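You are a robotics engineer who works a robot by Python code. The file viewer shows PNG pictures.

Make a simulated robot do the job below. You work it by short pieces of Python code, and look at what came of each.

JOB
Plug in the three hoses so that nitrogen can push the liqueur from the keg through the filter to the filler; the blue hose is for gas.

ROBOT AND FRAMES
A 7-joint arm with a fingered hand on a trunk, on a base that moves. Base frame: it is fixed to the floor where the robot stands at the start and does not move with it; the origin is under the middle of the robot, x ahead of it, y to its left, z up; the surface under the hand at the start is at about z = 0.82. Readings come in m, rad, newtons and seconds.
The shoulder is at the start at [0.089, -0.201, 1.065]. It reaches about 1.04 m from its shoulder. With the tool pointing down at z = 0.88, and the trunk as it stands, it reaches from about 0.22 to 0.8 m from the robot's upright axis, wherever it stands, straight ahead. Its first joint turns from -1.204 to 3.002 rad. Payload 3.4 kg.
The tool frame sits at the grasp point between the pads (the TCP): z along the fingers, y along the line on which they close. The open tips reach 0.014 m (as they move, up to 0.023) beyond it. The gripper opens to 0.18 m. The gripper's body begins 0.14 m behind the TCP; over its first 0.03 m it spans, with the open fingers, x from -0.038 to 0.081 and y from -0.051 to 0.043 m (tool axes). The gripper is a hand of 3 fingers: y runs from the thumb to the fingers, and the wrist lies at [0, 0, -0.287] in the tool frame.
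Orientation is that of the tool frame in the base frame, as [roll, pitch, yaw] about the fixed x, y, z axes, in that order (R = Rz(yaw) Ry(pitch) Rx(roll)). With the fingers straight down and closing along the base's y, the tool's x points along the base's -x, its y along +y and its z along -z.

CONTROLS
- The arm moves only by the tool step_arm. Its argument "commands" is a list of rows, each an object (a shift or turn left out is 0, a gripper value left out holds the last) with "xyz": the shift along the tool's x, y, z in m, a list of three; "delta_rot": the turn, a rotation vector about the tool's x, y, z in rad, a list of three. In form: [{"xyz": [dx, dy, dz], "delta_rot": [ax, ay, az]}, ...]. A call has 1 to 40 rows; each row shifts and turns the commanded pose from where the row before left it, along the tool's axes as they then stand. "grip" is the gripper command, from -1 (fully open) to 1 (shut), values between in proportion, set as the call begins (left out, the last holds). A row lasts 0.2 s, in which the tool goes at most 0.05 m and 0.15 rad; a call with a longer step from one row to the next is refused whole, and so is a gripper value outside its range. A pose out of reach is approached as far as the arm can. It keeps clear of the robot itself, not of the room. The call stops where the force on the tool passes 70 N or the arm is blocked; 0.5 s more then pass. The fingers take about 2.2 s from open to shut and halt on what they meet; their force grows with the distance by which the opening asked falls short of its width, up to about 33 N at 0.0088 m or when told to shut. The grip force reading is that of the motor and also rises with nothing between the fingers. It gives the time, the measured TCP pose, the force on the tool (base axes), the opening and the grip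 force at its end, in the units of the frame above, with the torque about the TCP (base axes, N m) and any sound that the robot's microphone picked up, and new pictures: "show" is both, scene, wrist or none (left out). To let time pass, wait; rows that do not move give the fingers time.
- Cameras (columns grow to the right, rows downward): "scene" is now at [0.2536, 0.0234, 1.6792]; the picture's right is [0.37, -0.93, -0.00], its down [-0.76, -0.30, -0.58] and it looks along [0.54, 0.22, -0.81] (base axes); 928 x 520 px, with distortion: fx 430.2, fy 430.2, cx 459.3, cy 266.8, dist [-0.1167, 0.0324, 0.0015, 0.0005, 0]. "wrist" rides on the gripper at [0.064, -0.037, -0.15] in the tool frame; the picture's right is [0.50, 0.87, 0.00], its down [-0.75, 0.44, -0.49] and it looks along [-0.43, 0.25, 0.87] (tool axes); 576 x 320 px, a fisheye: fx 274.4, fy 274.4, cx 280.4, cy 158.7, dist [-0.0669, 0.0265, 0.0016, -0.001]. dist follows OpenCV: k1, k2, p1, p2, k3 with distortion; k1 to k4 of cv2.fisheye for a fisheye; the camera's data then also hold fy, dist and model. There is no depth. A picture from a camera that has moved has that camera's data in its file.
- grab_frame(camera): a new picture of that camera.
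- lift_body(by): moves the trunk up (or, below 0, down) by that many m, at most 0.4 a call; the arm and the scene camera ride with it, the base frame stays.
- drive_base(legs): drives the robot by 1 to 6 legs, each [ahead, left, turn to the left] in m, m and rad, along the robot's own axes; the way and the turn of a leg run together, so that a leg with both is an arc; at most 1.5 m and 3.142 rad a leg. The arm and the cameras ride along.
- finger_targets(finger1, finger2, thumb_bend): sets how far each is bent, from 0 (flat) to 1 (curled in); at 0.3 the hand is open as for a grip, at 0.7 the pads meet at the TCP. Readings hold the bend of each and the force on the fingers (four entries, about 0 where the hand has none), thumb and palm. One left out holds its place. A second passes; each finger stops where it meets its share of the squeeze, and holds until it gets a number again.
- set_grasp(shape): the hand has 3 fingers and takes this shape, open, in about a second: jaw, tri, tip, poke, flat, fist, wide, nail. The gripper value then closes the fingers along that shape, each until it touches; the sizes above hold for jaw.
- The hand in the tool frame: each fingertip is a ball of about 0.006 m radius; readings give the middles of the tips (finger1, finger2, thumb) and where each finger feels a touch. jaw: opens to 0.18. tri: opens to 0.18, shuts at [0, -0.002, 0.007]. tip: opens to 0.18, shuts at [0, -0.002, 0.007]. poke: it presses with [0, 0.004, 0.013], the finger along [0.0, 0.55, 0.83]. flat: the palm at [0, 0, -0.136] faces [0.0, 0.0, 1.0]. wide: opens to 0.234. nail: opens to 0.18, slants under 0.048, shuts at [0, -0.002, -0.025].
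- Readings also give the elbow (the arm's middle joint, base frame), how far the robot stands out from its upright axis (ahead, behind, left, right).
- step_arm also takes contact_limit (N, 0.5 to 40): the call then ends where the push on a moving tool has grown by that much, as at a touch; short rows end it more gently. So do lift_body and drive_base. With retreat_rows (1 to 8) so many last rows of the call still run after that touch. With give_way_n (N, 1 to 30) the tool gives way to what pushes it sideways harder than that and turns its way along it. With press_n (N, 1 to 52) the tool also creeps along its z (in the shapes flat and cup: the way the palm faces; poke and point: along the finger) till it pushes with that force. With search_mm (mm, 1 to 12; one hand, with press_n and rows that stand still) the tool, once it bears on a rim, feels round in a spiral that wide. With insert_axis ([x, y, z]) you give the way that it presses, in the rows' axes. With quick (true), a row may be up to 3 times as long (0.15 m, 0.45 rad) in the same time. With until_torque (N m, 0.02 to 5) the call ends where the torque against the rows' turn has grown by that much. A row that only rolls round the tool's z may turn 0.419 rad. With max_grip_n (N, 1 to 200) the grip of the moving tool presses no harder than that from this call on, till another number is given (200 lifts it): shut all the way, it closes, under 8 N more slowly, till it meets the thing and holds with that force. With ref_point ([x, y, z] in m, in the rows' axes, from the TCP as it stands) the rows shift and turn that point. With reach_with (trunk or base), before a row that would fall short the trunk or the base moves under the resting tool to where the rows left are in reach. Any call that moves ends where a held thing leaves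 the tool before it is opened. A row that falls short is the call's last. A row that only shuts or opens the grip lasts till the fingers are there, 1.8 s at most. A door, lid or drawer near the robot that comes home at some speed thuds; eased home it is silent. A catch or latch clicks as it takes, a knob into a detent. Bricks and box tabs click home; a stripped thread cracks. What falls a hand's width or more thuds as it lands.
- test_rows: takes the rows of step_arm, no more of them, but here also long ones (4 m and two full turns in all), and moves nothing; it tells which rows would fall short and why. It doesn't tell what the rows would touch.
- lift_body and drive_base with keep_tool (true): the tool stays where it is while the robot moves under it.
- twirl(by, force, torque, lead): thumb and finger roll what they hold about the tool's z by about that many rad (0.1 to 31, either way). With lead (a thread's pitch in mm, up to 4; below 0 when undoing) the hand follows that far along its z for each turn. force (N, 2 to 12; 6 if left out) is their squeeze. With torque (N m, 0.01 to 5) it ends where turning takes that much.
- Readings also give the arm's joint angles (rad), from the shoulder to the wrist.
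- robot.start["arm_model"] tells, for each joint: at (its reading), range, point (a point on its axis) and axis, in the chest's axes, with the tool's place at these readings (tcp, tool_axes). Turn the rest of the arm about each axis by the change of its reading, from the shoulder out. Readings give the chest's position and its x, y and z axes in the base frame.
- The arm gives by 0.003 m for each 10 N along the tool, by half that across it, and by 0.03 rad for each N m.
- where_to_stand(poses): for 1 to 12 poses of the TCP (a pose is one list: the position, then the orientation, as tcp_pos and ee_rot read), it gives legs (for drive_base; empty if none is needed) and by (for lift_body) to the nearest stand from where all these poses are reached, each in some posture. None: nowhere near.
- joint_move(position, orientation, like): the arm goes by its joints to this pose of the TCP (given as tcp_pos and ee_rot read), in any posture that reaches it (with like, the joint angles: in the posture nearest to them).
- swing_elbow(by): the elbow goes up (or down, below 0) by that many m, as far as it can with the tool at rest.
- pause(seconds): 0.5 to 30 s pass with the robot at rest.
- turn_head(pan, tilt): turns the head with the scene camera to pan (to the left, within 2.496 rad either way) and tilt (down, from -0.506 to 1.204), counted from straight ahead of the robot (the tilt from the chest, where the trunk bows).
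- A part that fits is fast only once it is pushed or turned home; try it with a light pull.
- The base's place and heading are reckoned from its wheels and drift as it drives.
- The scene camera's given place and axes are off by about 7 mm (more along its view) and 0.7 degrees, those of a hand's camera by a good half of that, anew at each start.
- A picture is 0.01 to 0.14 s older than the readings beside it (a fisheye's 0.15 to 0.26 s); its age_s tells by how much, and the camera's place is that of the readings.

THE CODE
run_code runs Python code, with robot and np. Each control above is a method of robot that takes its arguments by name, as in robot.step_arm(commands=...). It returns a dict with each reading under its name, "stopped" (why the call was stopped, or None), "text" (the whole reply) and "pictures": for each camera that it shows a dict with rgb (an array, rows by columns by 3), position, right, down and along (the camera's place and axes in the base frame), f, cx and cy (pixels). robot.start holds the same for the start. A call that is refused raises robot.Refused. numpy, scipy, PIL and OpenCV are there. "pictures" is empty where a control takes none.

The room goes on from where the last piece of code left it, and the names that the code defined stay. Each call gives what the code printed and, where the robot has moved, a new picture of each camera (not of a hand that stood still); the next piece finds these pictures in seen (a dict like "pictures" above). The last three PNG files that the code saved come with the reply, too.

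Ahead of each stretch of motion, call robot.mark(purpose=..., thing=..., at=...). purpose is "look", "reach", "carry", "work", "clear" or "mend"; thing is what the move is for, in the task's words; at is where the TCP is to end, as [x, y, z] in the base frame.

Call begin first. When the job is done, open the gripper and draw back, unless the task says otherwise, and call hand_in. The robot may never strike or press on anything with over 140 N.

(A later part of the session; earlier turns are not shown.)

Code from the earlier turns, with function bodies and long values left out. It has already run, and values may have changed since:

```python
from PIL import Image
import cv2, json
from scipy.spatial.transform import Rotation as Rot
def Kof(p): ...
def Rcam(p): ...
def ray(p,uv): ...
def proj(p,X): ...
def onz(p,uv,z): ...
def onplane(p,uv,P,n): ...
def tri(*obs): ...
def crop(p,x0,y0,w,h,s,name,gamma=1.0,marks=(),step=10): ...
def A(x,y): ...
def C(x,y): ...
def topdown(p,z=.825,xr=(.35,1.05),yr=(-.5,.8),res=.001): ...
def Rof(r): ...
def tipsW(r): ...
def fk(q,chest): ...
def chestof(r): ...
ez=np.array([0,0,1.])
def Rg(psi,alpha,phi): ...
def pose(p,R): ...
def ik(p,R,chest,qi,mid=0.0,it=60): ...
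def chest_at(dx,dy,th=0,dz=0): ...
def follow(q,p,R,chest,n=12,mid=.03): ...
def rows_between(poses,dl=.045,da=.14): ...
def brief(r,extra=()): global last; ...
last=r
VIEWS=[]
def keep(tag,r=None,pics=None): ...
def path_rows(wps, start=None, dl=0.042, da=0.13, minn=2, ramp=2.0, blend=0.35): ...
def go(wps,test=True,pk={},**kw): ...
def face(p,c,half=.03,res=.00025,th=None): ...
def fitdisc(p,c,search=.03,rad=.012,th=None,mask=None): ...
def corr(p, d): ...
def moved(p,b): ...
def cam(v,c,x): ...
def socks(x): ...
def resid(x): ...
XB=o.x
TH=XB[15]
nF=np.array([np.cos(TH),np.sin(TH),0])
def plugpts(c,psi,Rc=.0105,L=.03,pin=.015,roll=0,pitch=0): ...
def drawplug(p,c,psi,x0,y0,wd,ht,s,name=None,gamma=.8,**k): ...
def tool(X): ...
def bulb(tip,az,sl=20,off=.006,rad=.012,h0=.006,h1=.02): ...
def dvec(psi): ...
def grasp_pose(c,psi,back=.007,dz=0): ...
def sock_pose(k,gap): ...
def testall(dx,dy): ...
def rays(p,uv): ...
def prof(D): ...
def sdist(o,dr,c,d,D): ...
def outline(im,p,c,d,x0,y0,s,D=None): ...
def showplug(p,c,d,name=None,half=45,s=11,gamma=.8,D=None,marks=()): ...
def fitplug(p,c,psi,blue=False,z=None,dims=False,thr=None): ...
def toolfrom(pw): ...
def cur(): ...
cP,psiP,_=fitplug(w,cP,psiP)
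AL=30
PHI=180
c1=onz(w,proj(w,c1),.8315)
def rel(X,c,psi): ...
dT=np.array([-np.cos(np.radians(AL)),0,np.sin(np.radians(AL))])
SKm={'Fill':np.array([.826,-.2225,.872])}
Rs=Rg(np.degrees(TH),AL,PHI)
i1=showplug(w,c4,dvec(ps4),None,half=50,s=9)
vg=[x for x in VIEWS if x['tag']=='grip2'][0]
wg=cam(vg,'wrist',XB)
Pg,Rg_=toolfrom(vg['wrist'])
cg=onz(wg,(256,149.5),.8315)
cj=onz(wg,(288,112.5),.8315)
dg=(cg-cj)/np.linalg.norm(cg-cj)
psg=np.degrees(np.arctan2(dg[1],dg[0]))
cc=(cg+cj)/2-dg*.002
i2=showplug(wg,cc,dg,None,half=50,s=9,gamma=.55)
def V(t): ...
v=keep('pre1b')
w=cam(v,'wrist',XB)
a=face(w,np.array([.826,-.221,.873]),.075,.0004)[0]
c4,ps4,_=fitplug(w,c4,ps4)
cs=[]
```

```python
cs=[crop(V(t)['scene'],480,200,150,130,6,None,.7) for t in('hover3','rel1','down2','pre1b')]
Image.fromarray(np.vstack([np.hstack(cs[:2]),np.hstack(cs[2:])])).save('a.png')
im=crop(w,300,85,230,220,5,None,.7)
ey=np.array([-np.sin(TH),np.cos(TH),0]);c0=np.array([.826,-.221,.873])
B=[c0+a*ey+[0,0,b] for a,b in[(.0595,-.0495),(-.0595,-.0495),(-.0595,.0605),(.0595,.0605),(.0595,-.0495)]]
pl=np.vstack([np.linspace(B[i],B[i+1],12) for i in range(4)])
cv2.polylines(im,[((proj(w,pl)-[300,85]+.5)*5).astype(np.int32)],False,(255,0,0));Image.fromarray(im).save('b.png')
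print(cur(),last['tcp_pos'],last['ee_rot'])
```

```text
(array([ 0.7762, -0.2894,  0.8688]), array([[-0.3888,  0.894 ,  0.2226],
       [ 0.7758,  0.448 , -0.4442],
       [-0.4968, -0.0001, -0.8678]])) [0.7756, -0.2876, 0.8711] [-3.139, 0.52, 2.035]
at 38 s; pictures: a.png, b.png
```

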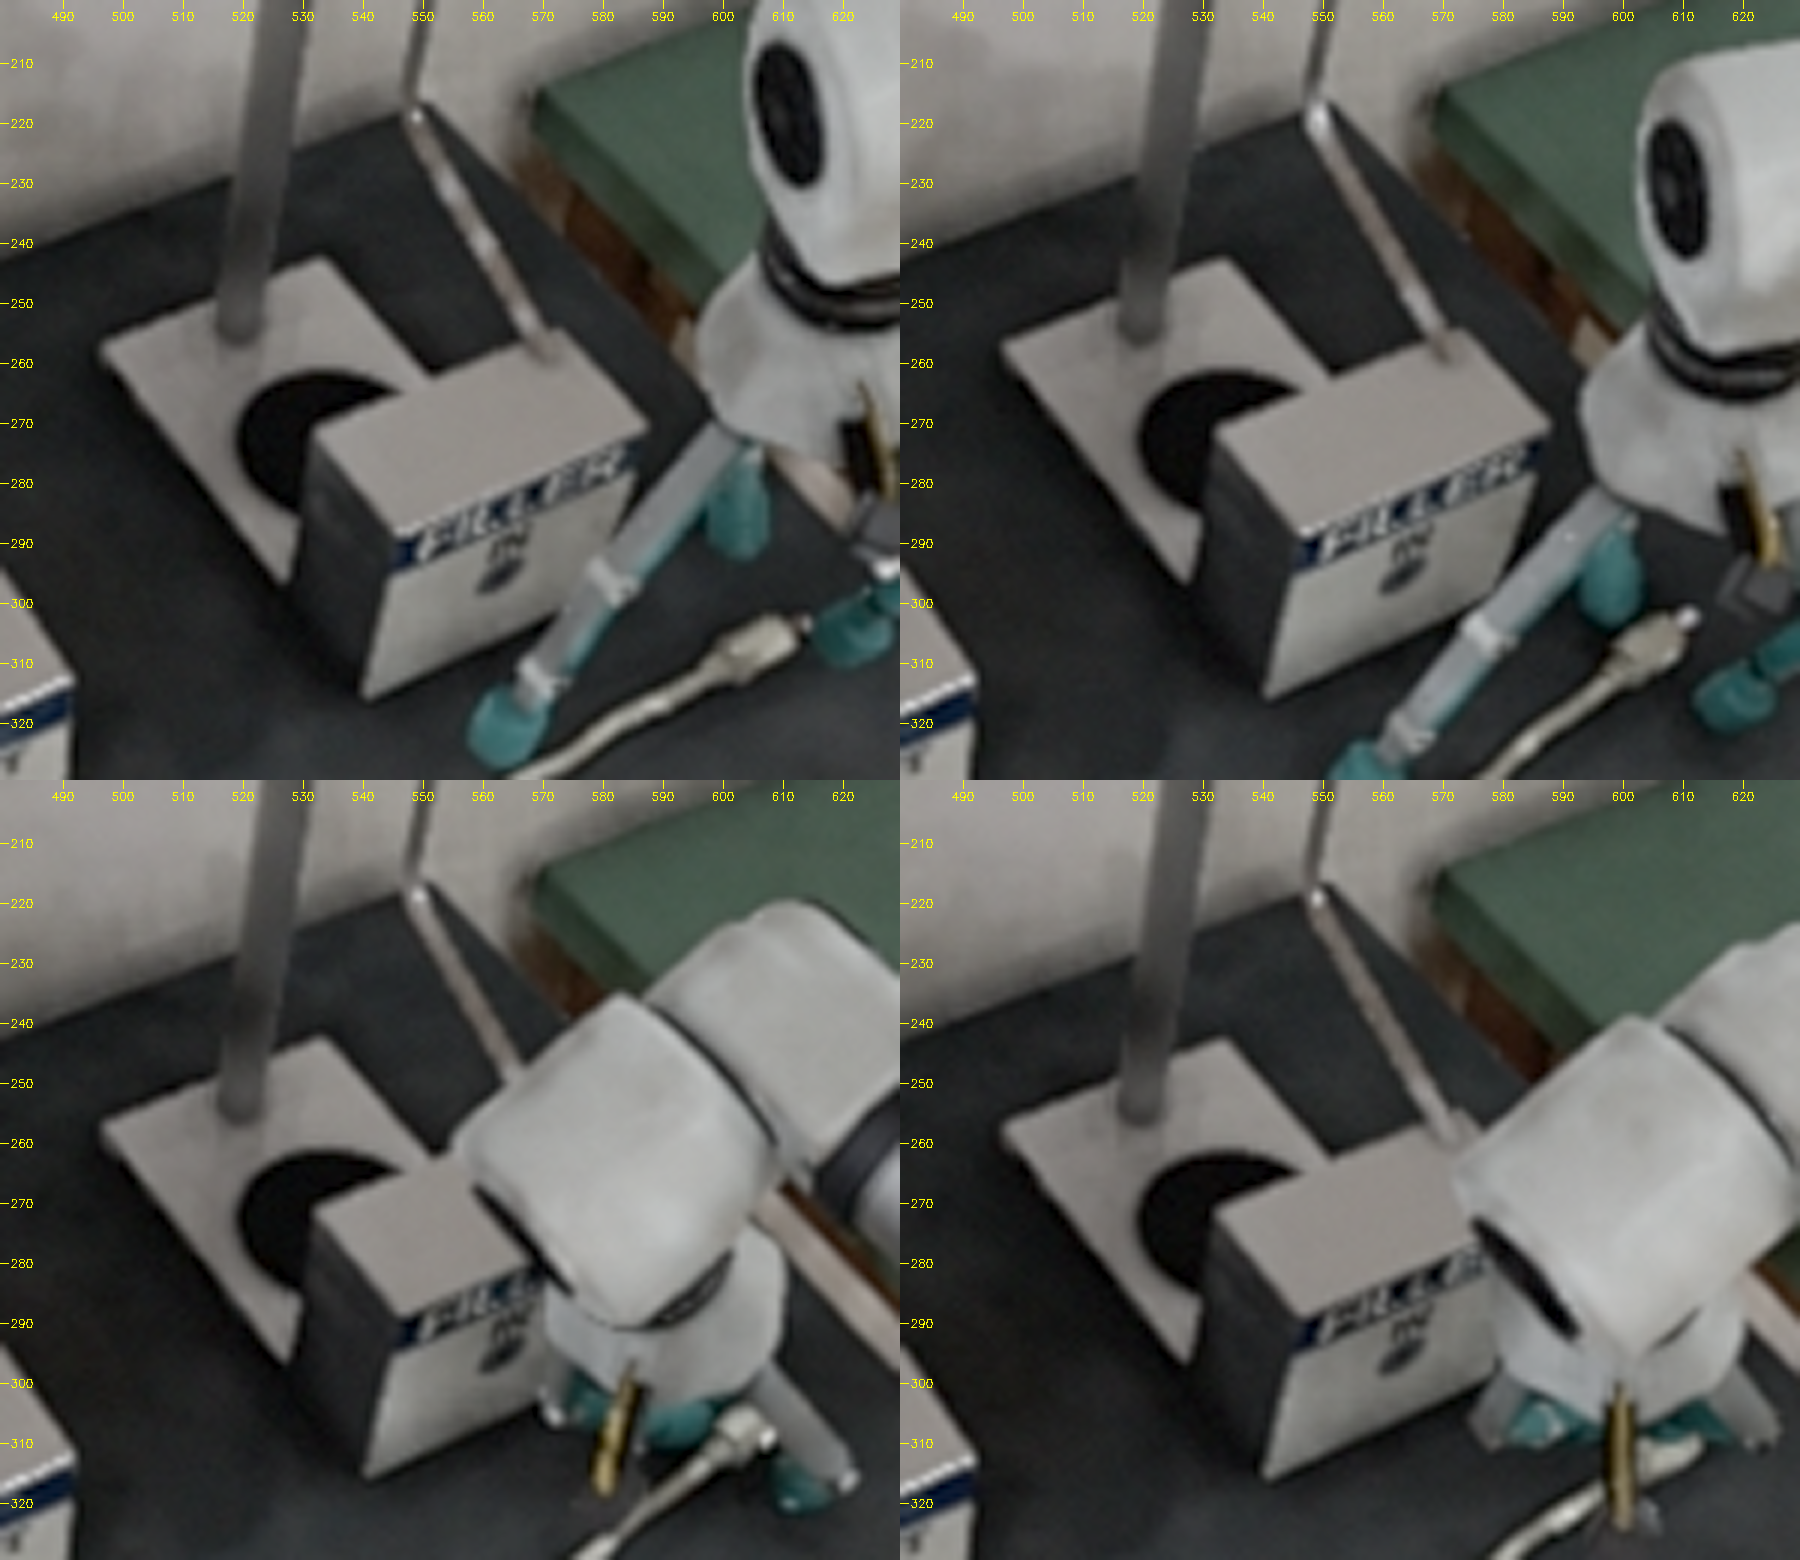

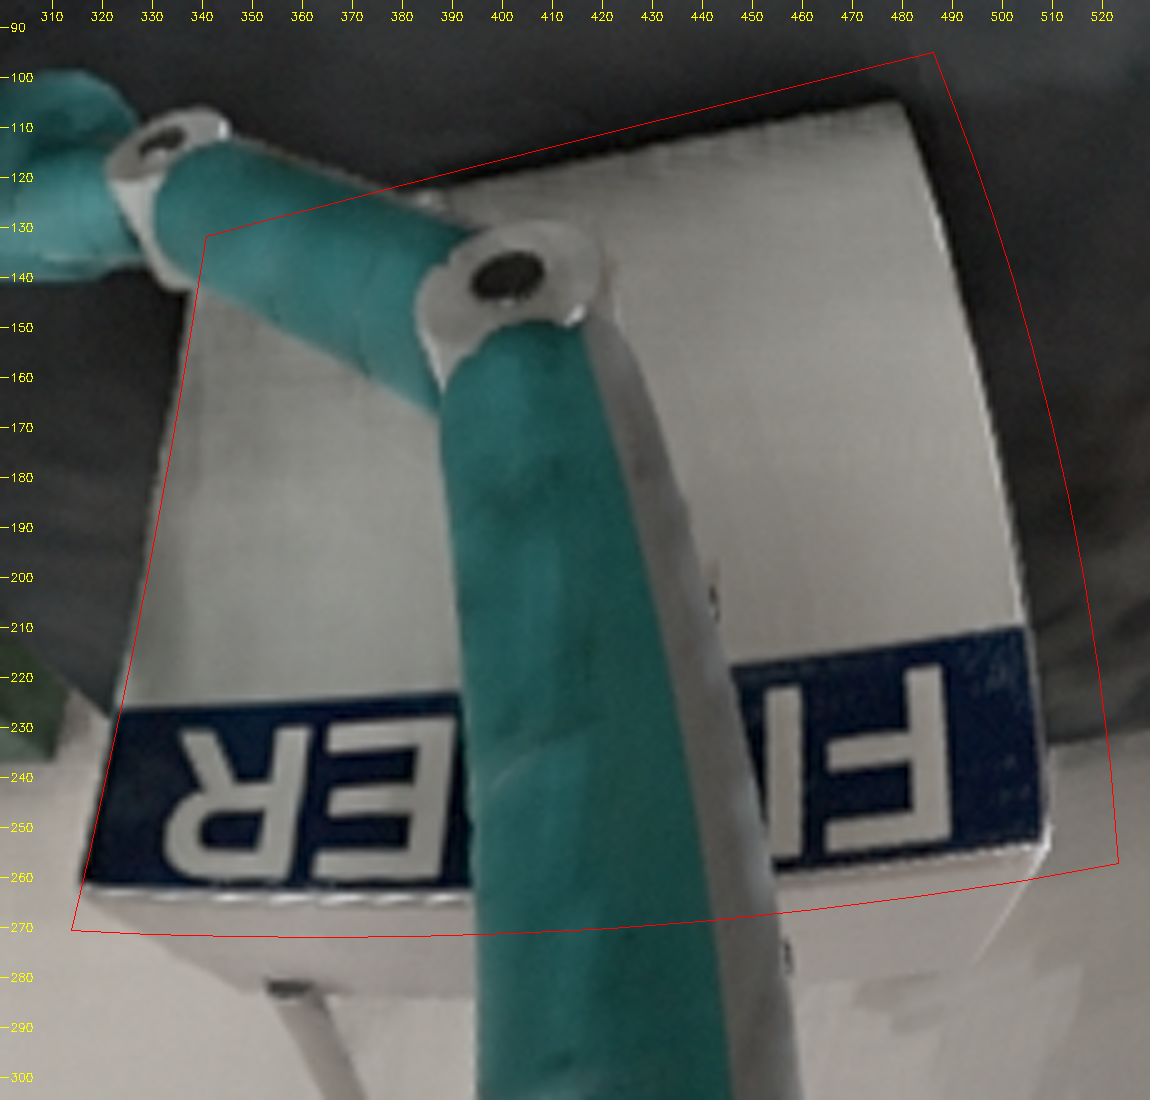

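```python
robot.mark(purpose='mend',thing='right plug of the rear white hose',at=[.785,-.303,.836])
r=robot.finger_targets(thumb_bend=.555);brief(r)
v=keep('hover5');w=cam(v,'wrist',XB)
def boxover(w,c0,wd=.119,name='b.png'):
    im=w['rgb'].copy();im=cv2.resize(im,None,fx=3,fy=3,interpolation=cv2.INTER_CUBIC)
    B=[c0+a*ey+[0,0,b] for a,b in[(wd/2,-.0495),(-wd/2,-.0495),(-wd/2,.0605),(wd/2,.0605),(wd/2,-.0495)]]
    pl=np.vstack([np.linspace(B[i],B[i+1],12) for i in range(4)])
    cv2.polylines(im,[((proj(w,pl)+.5)*3).astype(np.int32)],False,(255,0,0));Image.fromarray(im).save(name)
boxover(w,c0)
c4,ps4,_=fitplug(w,c4+[.008,0,0],ps4);print(c4,ps4)
showplug(w,c4,dvec(ps4),'a.png',half=50,s=9);pass
```

```text
{'stopped': None, 't': 38.5, 'tcp_pos': [0.7757, -0.2892, 0.8721], 'ee_rot': [3.14, 0.522, 2.032], 'force': [-1.1, 1.2, 0.7], 'torque': [0.01, 0.02, 0.0], 'finger_gap': 0.0279, 'gripper_force': 0.1, 'bend': [0.7, 0.7, 0.55], 'finger forces': [0.0, 0.0, 0.0, 0.1, 0.0, 0.0], 'fingertips': [[0.0065, 0.0025, 0.0086], [-0.0062, 0.0034, 0.0085], [0.0006, -0.04, 0.0071]], 'joint angles': [2.145, 1.243, -1.791, 1.403, -1.983, 1.524, 2.817]}
  + mean force [-0.17, 0.07, 0.29]
[ 0.76   -0.3163  0.8315] -81.88406638026457
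at 39 s; pictures: scene, wrist, b.png, a.png
```

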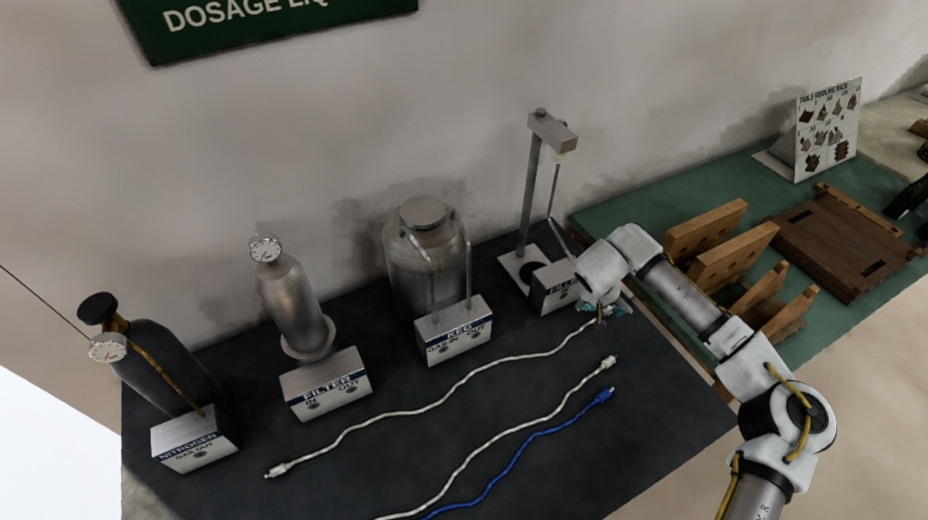

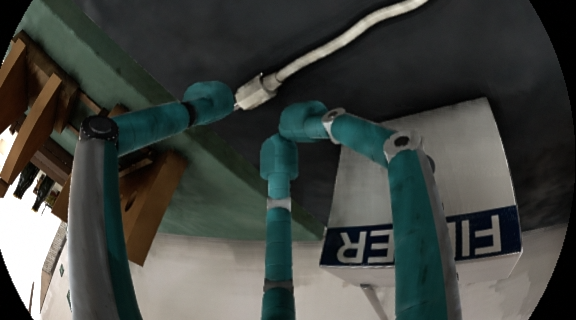

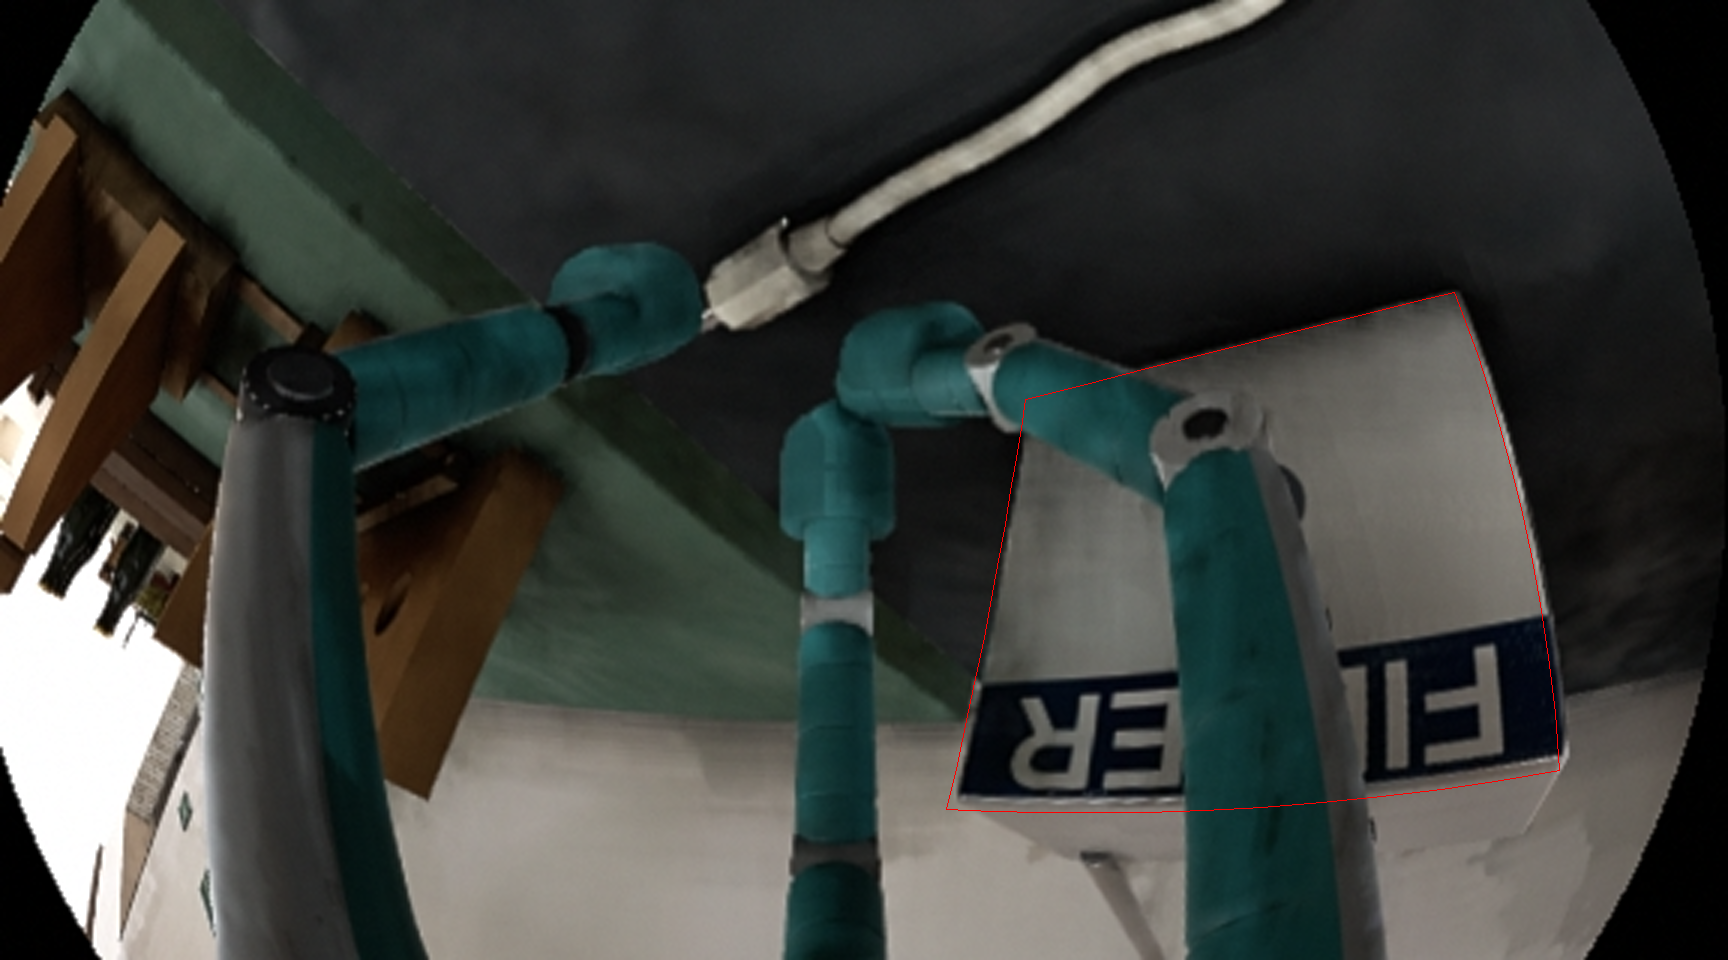

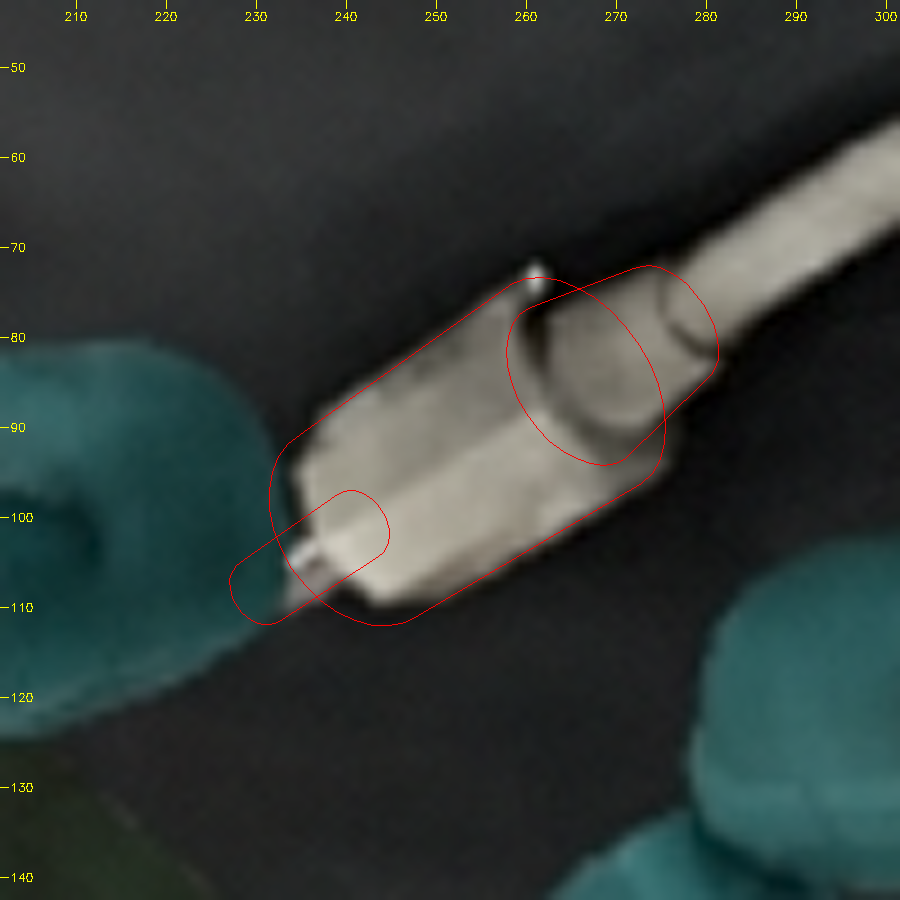

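```python
c4=c4-dvec(ps4)*.002
def go(wps,test=True,pk={},hold=0,**kw):
    rows=path_rows(wps,**pk)
    if test:
        t=robot.test_rows(commands=rows)['text']
        if 'every row' not in t: print('NOT RUN',t);return None
    r=robot.step_arm(commands=rows+[{'xyz':[0,0,0]}]*hold,**kw);brief(r)
    print('rows',len(rows),'err mm',(np.array(r['tcp_pos'])-wps[-1][0])*1000,'deg',np.degrees(Rot.from_matrix(Rof(r)@wps[-1][1].T).as_rotvec()))
    return r
pg,Rgp=grasp_pose(c4,-79,back=.005);print(pg)
robot.mark(purpose='mend',thing='right plug of the rear white hose',at=[float(x) for x in pg])
r=go([(pg+[0,0,.018],Rgp)],pk=dict(minn=4))
if r: r=go([(pg+[0,0,-.012],Rgp)],contact_limit=3,pk=dict(dl=.003,ramp=0))
if r:
    print(r['text'])
    r=robot.pause(seconds=.5);brief(r)
    v=keep('down3');w=cam(v,'wrist',XB);P,R=cur();T=P+np.array(last['fingertips'])@R.T;print(P,T)
    c5,ps5,_=fitplug(w,c4,ps4);print(c5,ps5);print(rel(T,c5,ps5))
    showplug(w,c5,dvec(ps5),'a.png',half=60,s=9,marks=list(proj(w,T)))
```

```text
[ 0.7738 -0.3029  0.8376]
{'stopped': None, 't': 40.0, 'tcp_pos': [0.7755, -0.3034, 0.8554], 'ee_rot': [-3.141, 0.524, 1.764], 'force': [0.4, 0.0, 0.0], 'torque': [0.01, -0.03, -0.01], 'finger_gap': 0.0282, 'gripper_force': 0.1, 'bend': [0.7, 0.7, 0.55], 'finger forces': [0.0, 0.1, 0.0, 0.1, 0.1, 0.0], 'fingertips': [[0.0065, 0.0025, 0.0086], [-0.0062, 0.0034, 0.0085], [0.0006, -0.04, 0.0071]], 'joint angles': [2.033, 1.15, -1.719, 1.258, -2.03, 1.607, 3.021]}
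  + joints allow a turn about the tool's z of [0.0, -5.934]
rows 4 err mm [ 1.6833 -0.4915 -0.1622] deg [-0.0282  0.0245  0.0528]
{'stopped': "stopped in row 10: the force on the tool changed by as much as was asked; the commanded pose now lies on the row's line, as far along as the tool got", 't': 42.6, 'tcp_pos': [0.7745, -0.3025, 0.8348], 'ee_rot': [3.14, 0.524, 1.764], 'force': [-0.5, -0.3, 3.4], 'torque': [-0.01, -0.03, 0.01], 'finger_gap': 0.0283, 'gripper_force': 2.1, 'bend': [0.7, 0.69, 0.55], 'finger forces': [3.8, 0.0, 0.0, 0.0, 0.1, 0.0], 'fingertips': [[0.0051, 0.0032, 0.0073], [-0.0072, 0.0024, 0.0079], [0.0006, -0.04, 0.0071]], 'joint angles': [1.859, 1.168, -1.499, 1.286, -2.117, 1.642, 3.016]}
  + touch [[0.0059, 0.0005, 0.0136], None, None]
  + joints allow a turn about the tool's z of [0.0, -5.934]
  + stopped in row 10 the force on the tool changed by as much as was asked; the commanded pose now lies on the row's line, as far along as the tool got
rows 11 err mm [0.6833 0.4085 9.2378] deg [-0.0074 -0.082   0.1154]
t: 42.6
tcp_pos: [0.7745, -0.3025, 0.8348]
ee_rot: [3.14, 0.524, 1.764]
force: [-0.5, -0.3, 3.4]
torque: [-0.01, -0.03, 0.01]
finger_gap: 0.0283
gripper_force: 2.1
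shape: fingers
bend: [0.7, 0.69, 0.55]
finger forces: [3.8, 0.0, 0.0, 0.0, 0.1, 0.0]
fingertips: [[0.0051, 0.0032, 0.0073], [-0.0072, 0.0024, 0.0079], [0.0006, -0.04, 0.0071]]
touch: [[0.0059, 0.0005, 0.0136], -, -]
joint angles: [1.859, 1.168, -1.499, 1.286, -2.117, 1.642, 3.016]
elbow: [0.3925, -0.2223, 1.0773]
joints allow a turn about the tool's z of: [0.0, -5.934]
trunk travel left (down, up): [-0.177, 0.366]
robot x, y, heading: [0.1261, 0.3239, 0.003]
stands out: [0.689, 0.29, 0.268, 0.647]
chest position: [0.1945, 0.3123, 1.0693]
chest axes: [[0.9727, 0.0034, -0.2321], [-0.0022, 1.0, 0.0057], [0.2322, -0.0051, 0.9727]]
head pan, tilt: [-0.45, 0.85]
stopped in row 10: the force on the tool changed by as much as was asked; the commanded pose now lies on the row's line, as far along as the tool got
{'stopped': None, 't': 43.1, 'tcp_pos': [0.7746, -0.3023, 0.8359], 'ee_rot': [3.14, 0.526, 1.762], 'force': [-0.2, -1.4, 5.3], 'torque': [-0.02, 0.04, -0.02], 'finger_gap': 0.0285, 'gripper_force': 2.8, 'bend': [0.7, 0.7, 0.55], 'finger forces': [5.5, 0.0, 0.0, 0.0, 0.0, 0.1], 'fingertips': [[0.0058, 0.0036, 0.0084], [-0.0054, 0.0028, 0.0078], [0.0006, -0.04, 0.0071]], 'joint angles': [1.861, 1.166, -1.499, 1.286, -2.117, 1.642, 3.016]}
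  + mean force [-0.09, -1.17, 4.6]
  + touch [[0.0072, 0.0004, 0.0155], None, None]
[ 0.7739 -0.3025  0.836 ] [[ 0.7773 -0.3011  0.8258]
 [ 0.7783 -0.3104  0.832 ]
 [ 0.7352 -0.3132  0.8295]]
[ 0.7621 -0.318   0.8315] -80.57811112151313
[[-14.2114  17.7525  -5.6927]
 [ -4.8141  17.219    0.4592]
 [ -9.0879 -25.7215  -2.0252]]
at 43 s; pictures: scene, wrist, a.png
```

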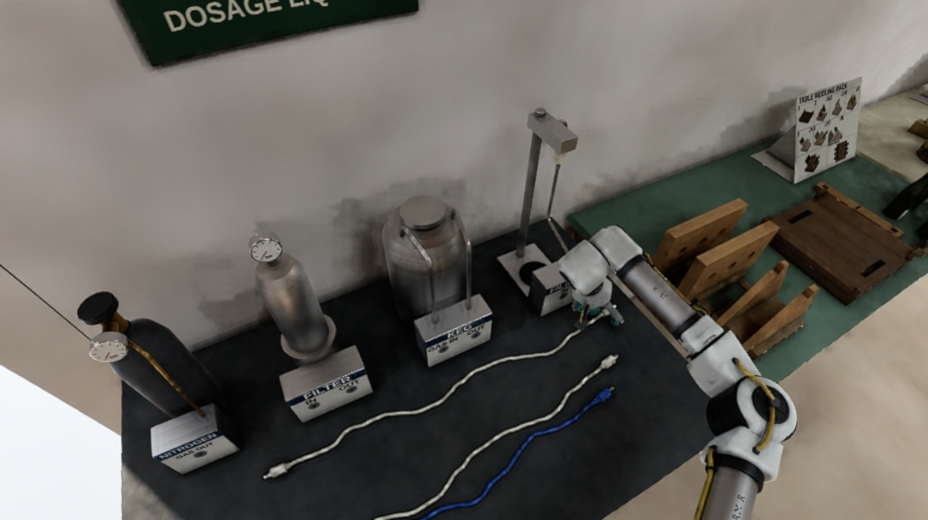

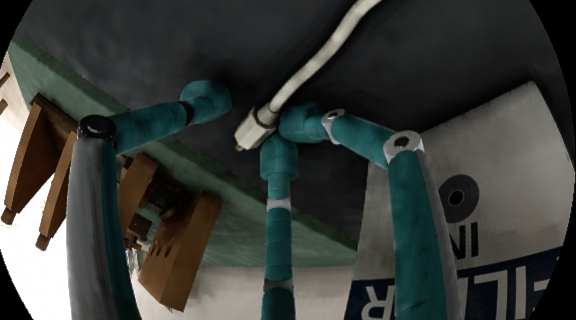

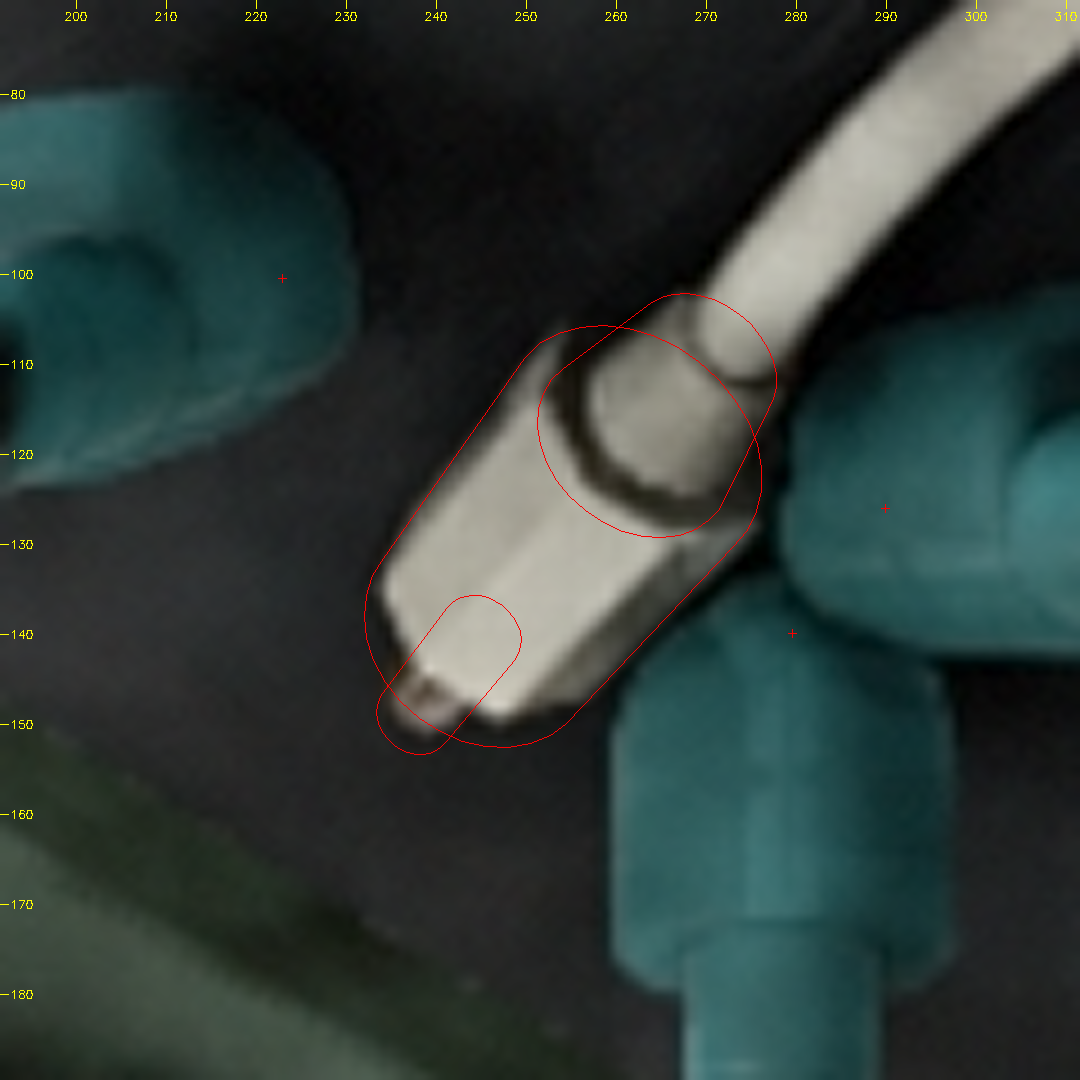

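```python
ZT=.8203;ZP=ZT+.009
def shift(dw,n=1,hold=0,**kw):
    R=Rof(last);d=R.T@np.array(dw,float)/n
    r=robot.step_arm(commands=[{'xyz':[float(x) for x in d]}]*n+[{'xyz':[0,0,0]}]*hold,**kw);brief(r);return r
d=dvec(-79);l=np.cross(ez,d)
r=shift(d*.002-l*.001+ez*.0008,1)
r=robot.finger_targets(thumb_bend=.66);brief(r)
v=keep('grip3');w=cam(v,'wrist',XB)
crop(w,215,80,120,100,11,'a.png',.6);pass
```

```text
{'stopped': None, 't': 43.9, 'tcp_pos': [0.7737, -0.3043, 0.8369], 'ee_rot': [3.14, 0.524, 1.764], 'force': [-0.5, 0.6, 4.5], 'torque': [-0.03, 0.01, 0.02], 'finger_gap': 0.0292, 'gripper_force': 1.8, 'bend': [0.69, 0.7, 0.55], 'finger forces': [4.4, 0.1, 0.0, 0.0, 0.1, 0.0], 'fingertips': [[0.0069, 0.0038, 0.0062], [-0.0054, 0.0028, 0.0078], [0.0006, -0.04, 0.0071]], 'joint angles': [1.861, 1.169, -1.497, 1.285, -2.115, 1.642, 3.012]}
  + touch [[0.0079, -0.0003, 0.0155], None, None]
  + joints allow a turn about the tool's z of [0.0, -5.934]
{'stopped': None, 't': 45.2, 'tcp_pos': [0.7743, -0.303, 0.8383], 'ee_rot': [-3.141, 0.526, 1.764], 'force': [1.0, 0.6, 4.9], 'torque': [0.02, -0.01, 0.01], 'finger_gap': 0.0092, 'gripper_force': 22.0, 'bend': [0.7, 0.69, 0.65], 'finger forces': [14.8, 9.3, 0.1, 0.0, 19.2, 0.0], 'fingertips': [[0.0036, 0.005, 0.0095], [-0.0072, 0.0037, 0.0068], [-0.0002, -0.0191, 0.008]], 'joint angles': [1.861, 1.169, -1.497, 1.285, -2.115, 1.639, 3.012]}
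  + mean force [-0.49, 0.56, 3.3]
  + touch [[0.0042, 0.0019, 0.0108], [-0.0057, 0.0013, 0.0087], [-0.0008, -0.0158, 0.0093]]
at 45 s; pictures: scene, wrist, a.png
```

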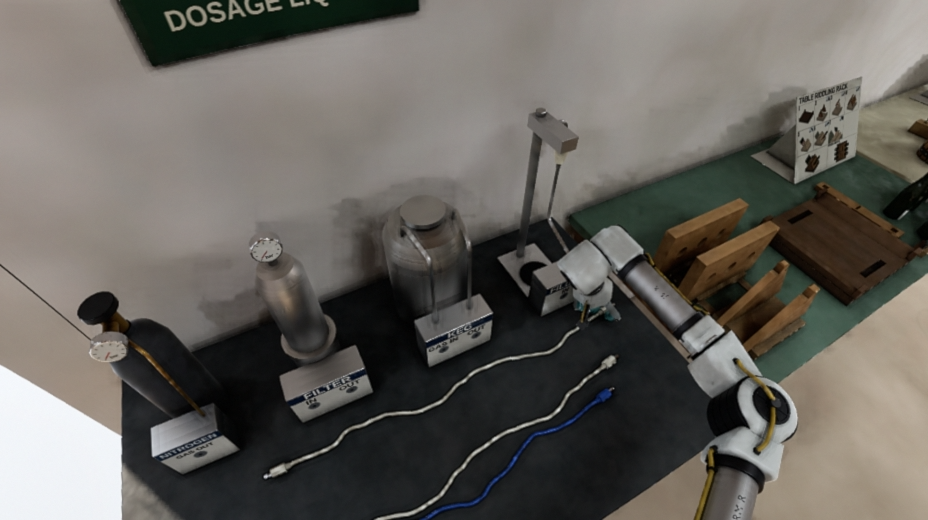

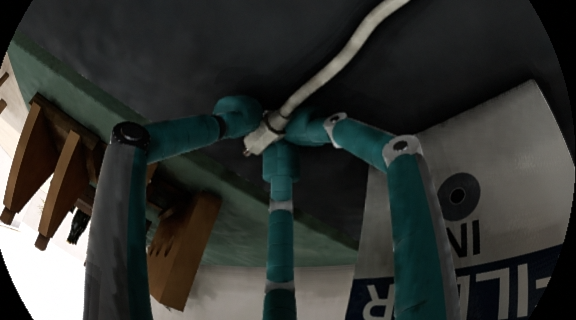

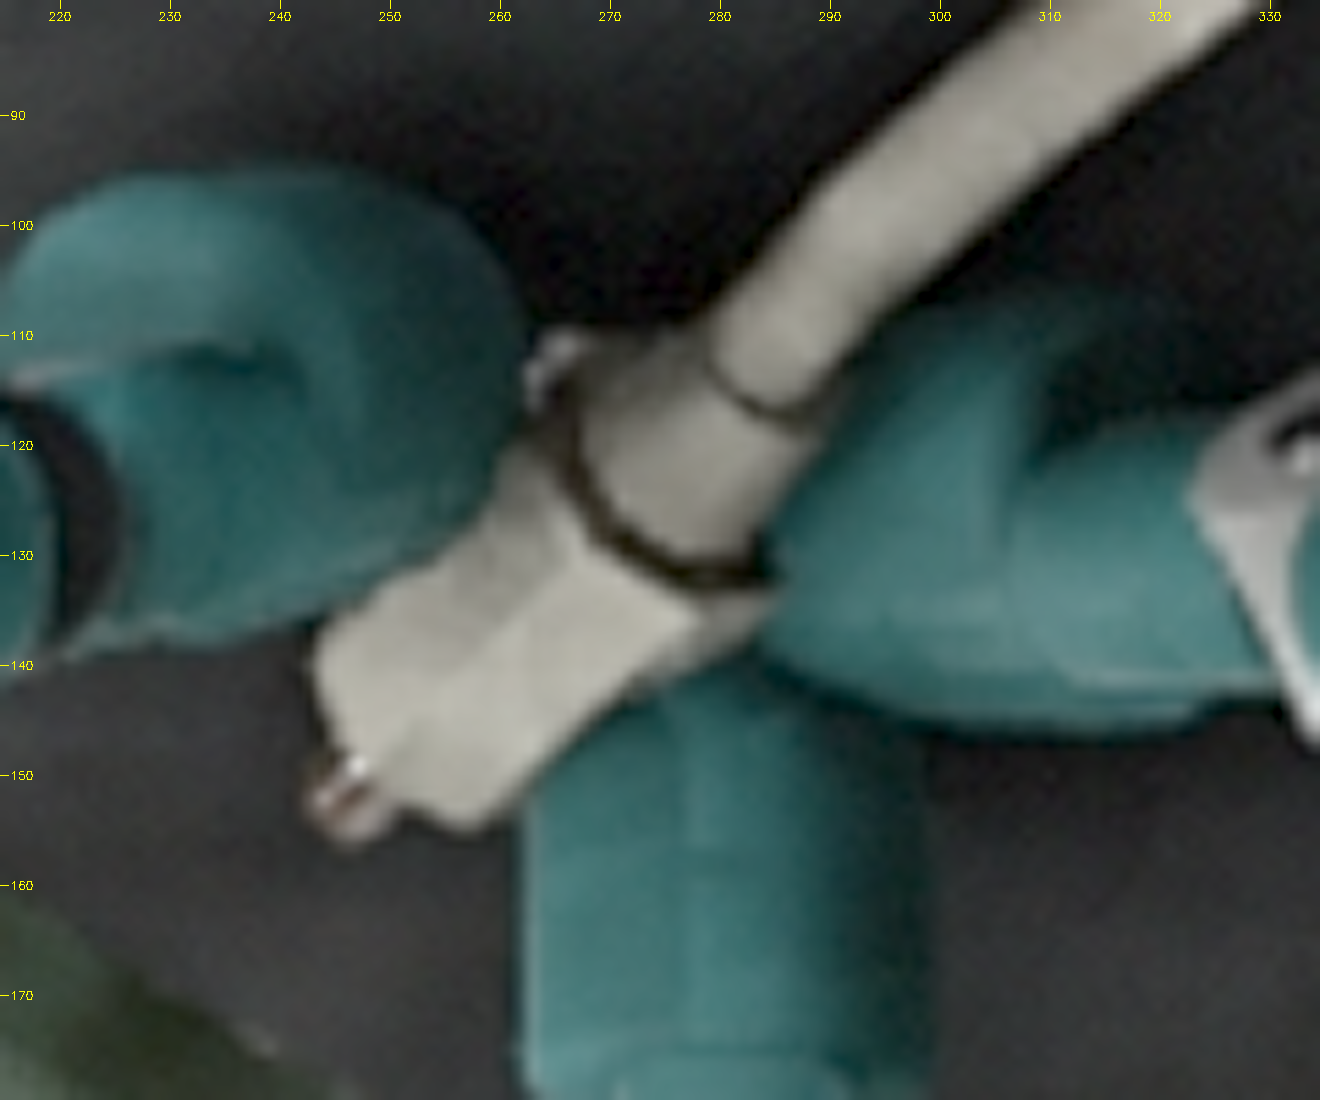

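```python
robot.mark(purpose='carry',thing='white hose plug to FILLER IN',at=[.802,-.219,.879])
r=shift([0,0,.024],4,hold=2)
v=keep('lift3');w=cam(v,'wrist',XB)
a=crop(V('grip3')['wrist'],215,80,120,100,8,None,.6);b=crop(w,215,80,120,100,8,None,.6)
Image.fromarray(np.hstack([a,b])).save('a.png')
```

```text
{'stopped': None, 't': 46.6, 'tcp_pos': [0.7737, -0.3044, 0.8587], 'ee_rot': [-3.139, 0.526, 1.764], 'force': [0.0, 0.1, -0.8], 'torque': [-0.01, 0.0, 0.01], 'finger_gap': 0.0093, 'gripper_force': 19.5, 'bend': [0.69, 0.69, 0.65], 'finger forces': [10.2, 9.5, 0.0, 0.0, 19.9, 0.0], 'fingertips': [[0.0056, 0.0038, 0.0107], [-0.0073, 0.0022, 0.0088], [-0.0003, -0.02, 0.0081]], 'joint angles': [1.892, 1.166, -1.48, 1.279, -2.121, 1.681, 2.988]}
  + mean force [-0.38, -0.13, -0.24]
  + touch [[0.0056, -0.0005, 0.0092], [-0.0068, -0.0012, 0.0119], [-0.0004, -0.0172, 0.0088]]
  + joints allow a turn about the tool's z of [0.0, -5.934]
at 47 s; pictures: scene, wrist, a.png
```

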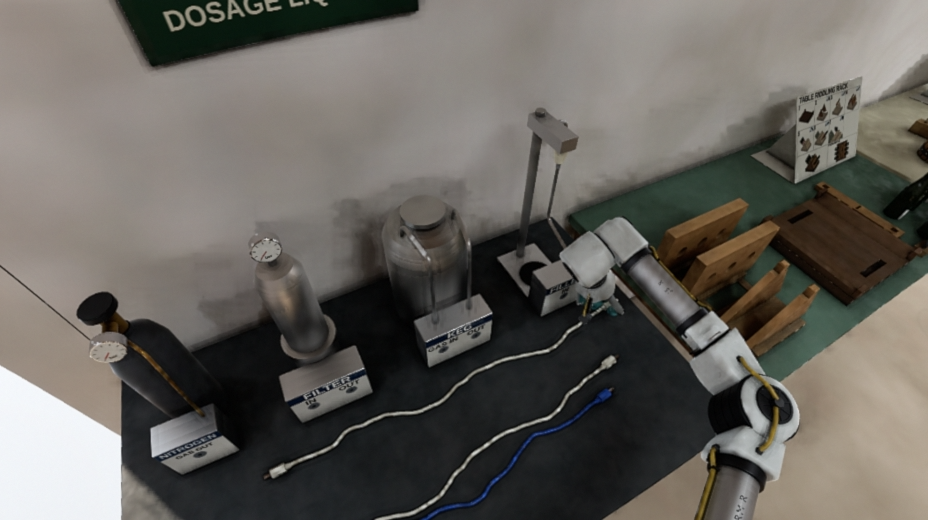

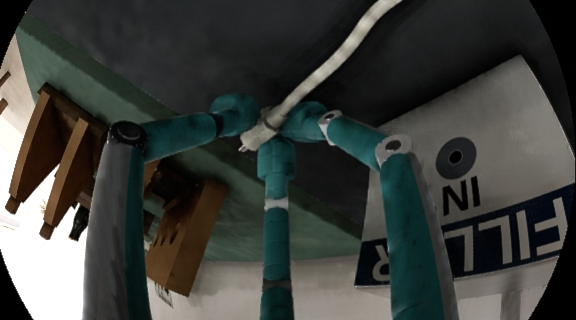

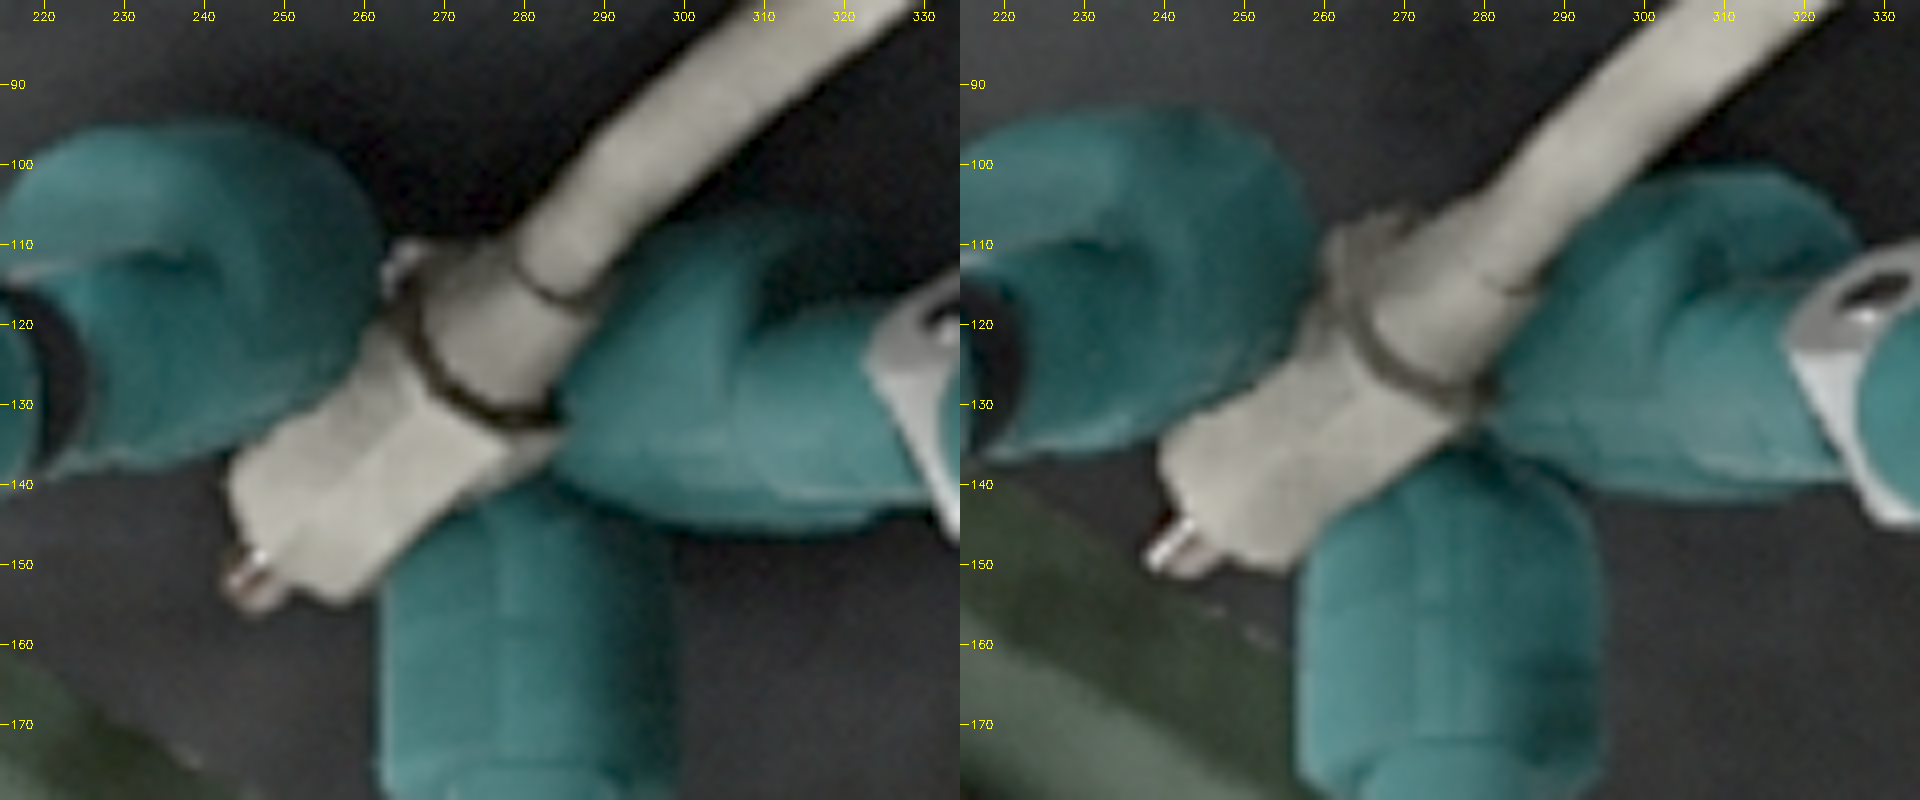

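```python
P,R=cur();o_,d_=ray(w,(241.8,148));o_=(o_-P)@R;d_=d_@R
t_=(.039-o_@dT)/(d_@dT);tipT=o_+d_*t_;print('tipT',tipT)
print(fitdisc(w,c0,.012,mask='teal')[1::2])
SKm['Fill']=np.array([.826,-.2215,.872])
pre=SKm['Fill']-nF*.015-Rs@tipT;print(pre)
r=go([(np.array([.757,-.262,.882]),Rg(-35,AL,PHI)),(pre,Rs)],pk=dict(da=.11),hold=2)
v=keep('pre2');w=cam(v,'wrist',XB)
crop(w,190,90,150,125,9,'a.png',.7);pass
```

```text
tipT [-0.0311 -0.0133  0.0241]
(array([ 0.826 , -0.2202,  0.8727]), array([-0.8327,  0.264 ,  0.4888, 26.9147, 58.4997,  0.4504,  3.3293, 12.035 ]))
[ 0.7717 -0.2096  0.8774]
{'stopped': None, 't': 50.3, 'tcp_pos': [0.7699, -0.2089, 0.8782], 'ee_rot': [3.138, 0.522, -3.121], 'force': [0.2, 0.2, -0.3], 'torque': [-0.01, 0.03, -0.03], 'finger_gap': 0.0099, 'gripper_force': 19.7, 'bend': [0.69, 0.69, 0.65], 'finger forces': [10.1, 9.7, 0.0, 0.0, 19.8, 0.1], 'fingertips': [[0.0058, 0.0045, 0.0111], [-0.0077, 0.0022, 0.0085], [-0.0003, -0.02, 0.0081]], 'joint angles': [1.791, 1.482, -1.377, 1.543, -1.6, 1.227, 1.613]}
  + mean force [0.01, -0.21, -0.37]
  + touch [[0.0062, 0.0006, 0.0091], [-0.0063, -0.001, 0.0128], [0.0, -0.017, 0.0088]]
  + joints allow a turn about the tool's z of [1.396, -4.538]
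rows 16 err mm [-1.7743  0.7397  0.8443] deg [ 0.1762  0.0957 -0.2027]
at 50 s; pictures: scene, wrist, a.png
```

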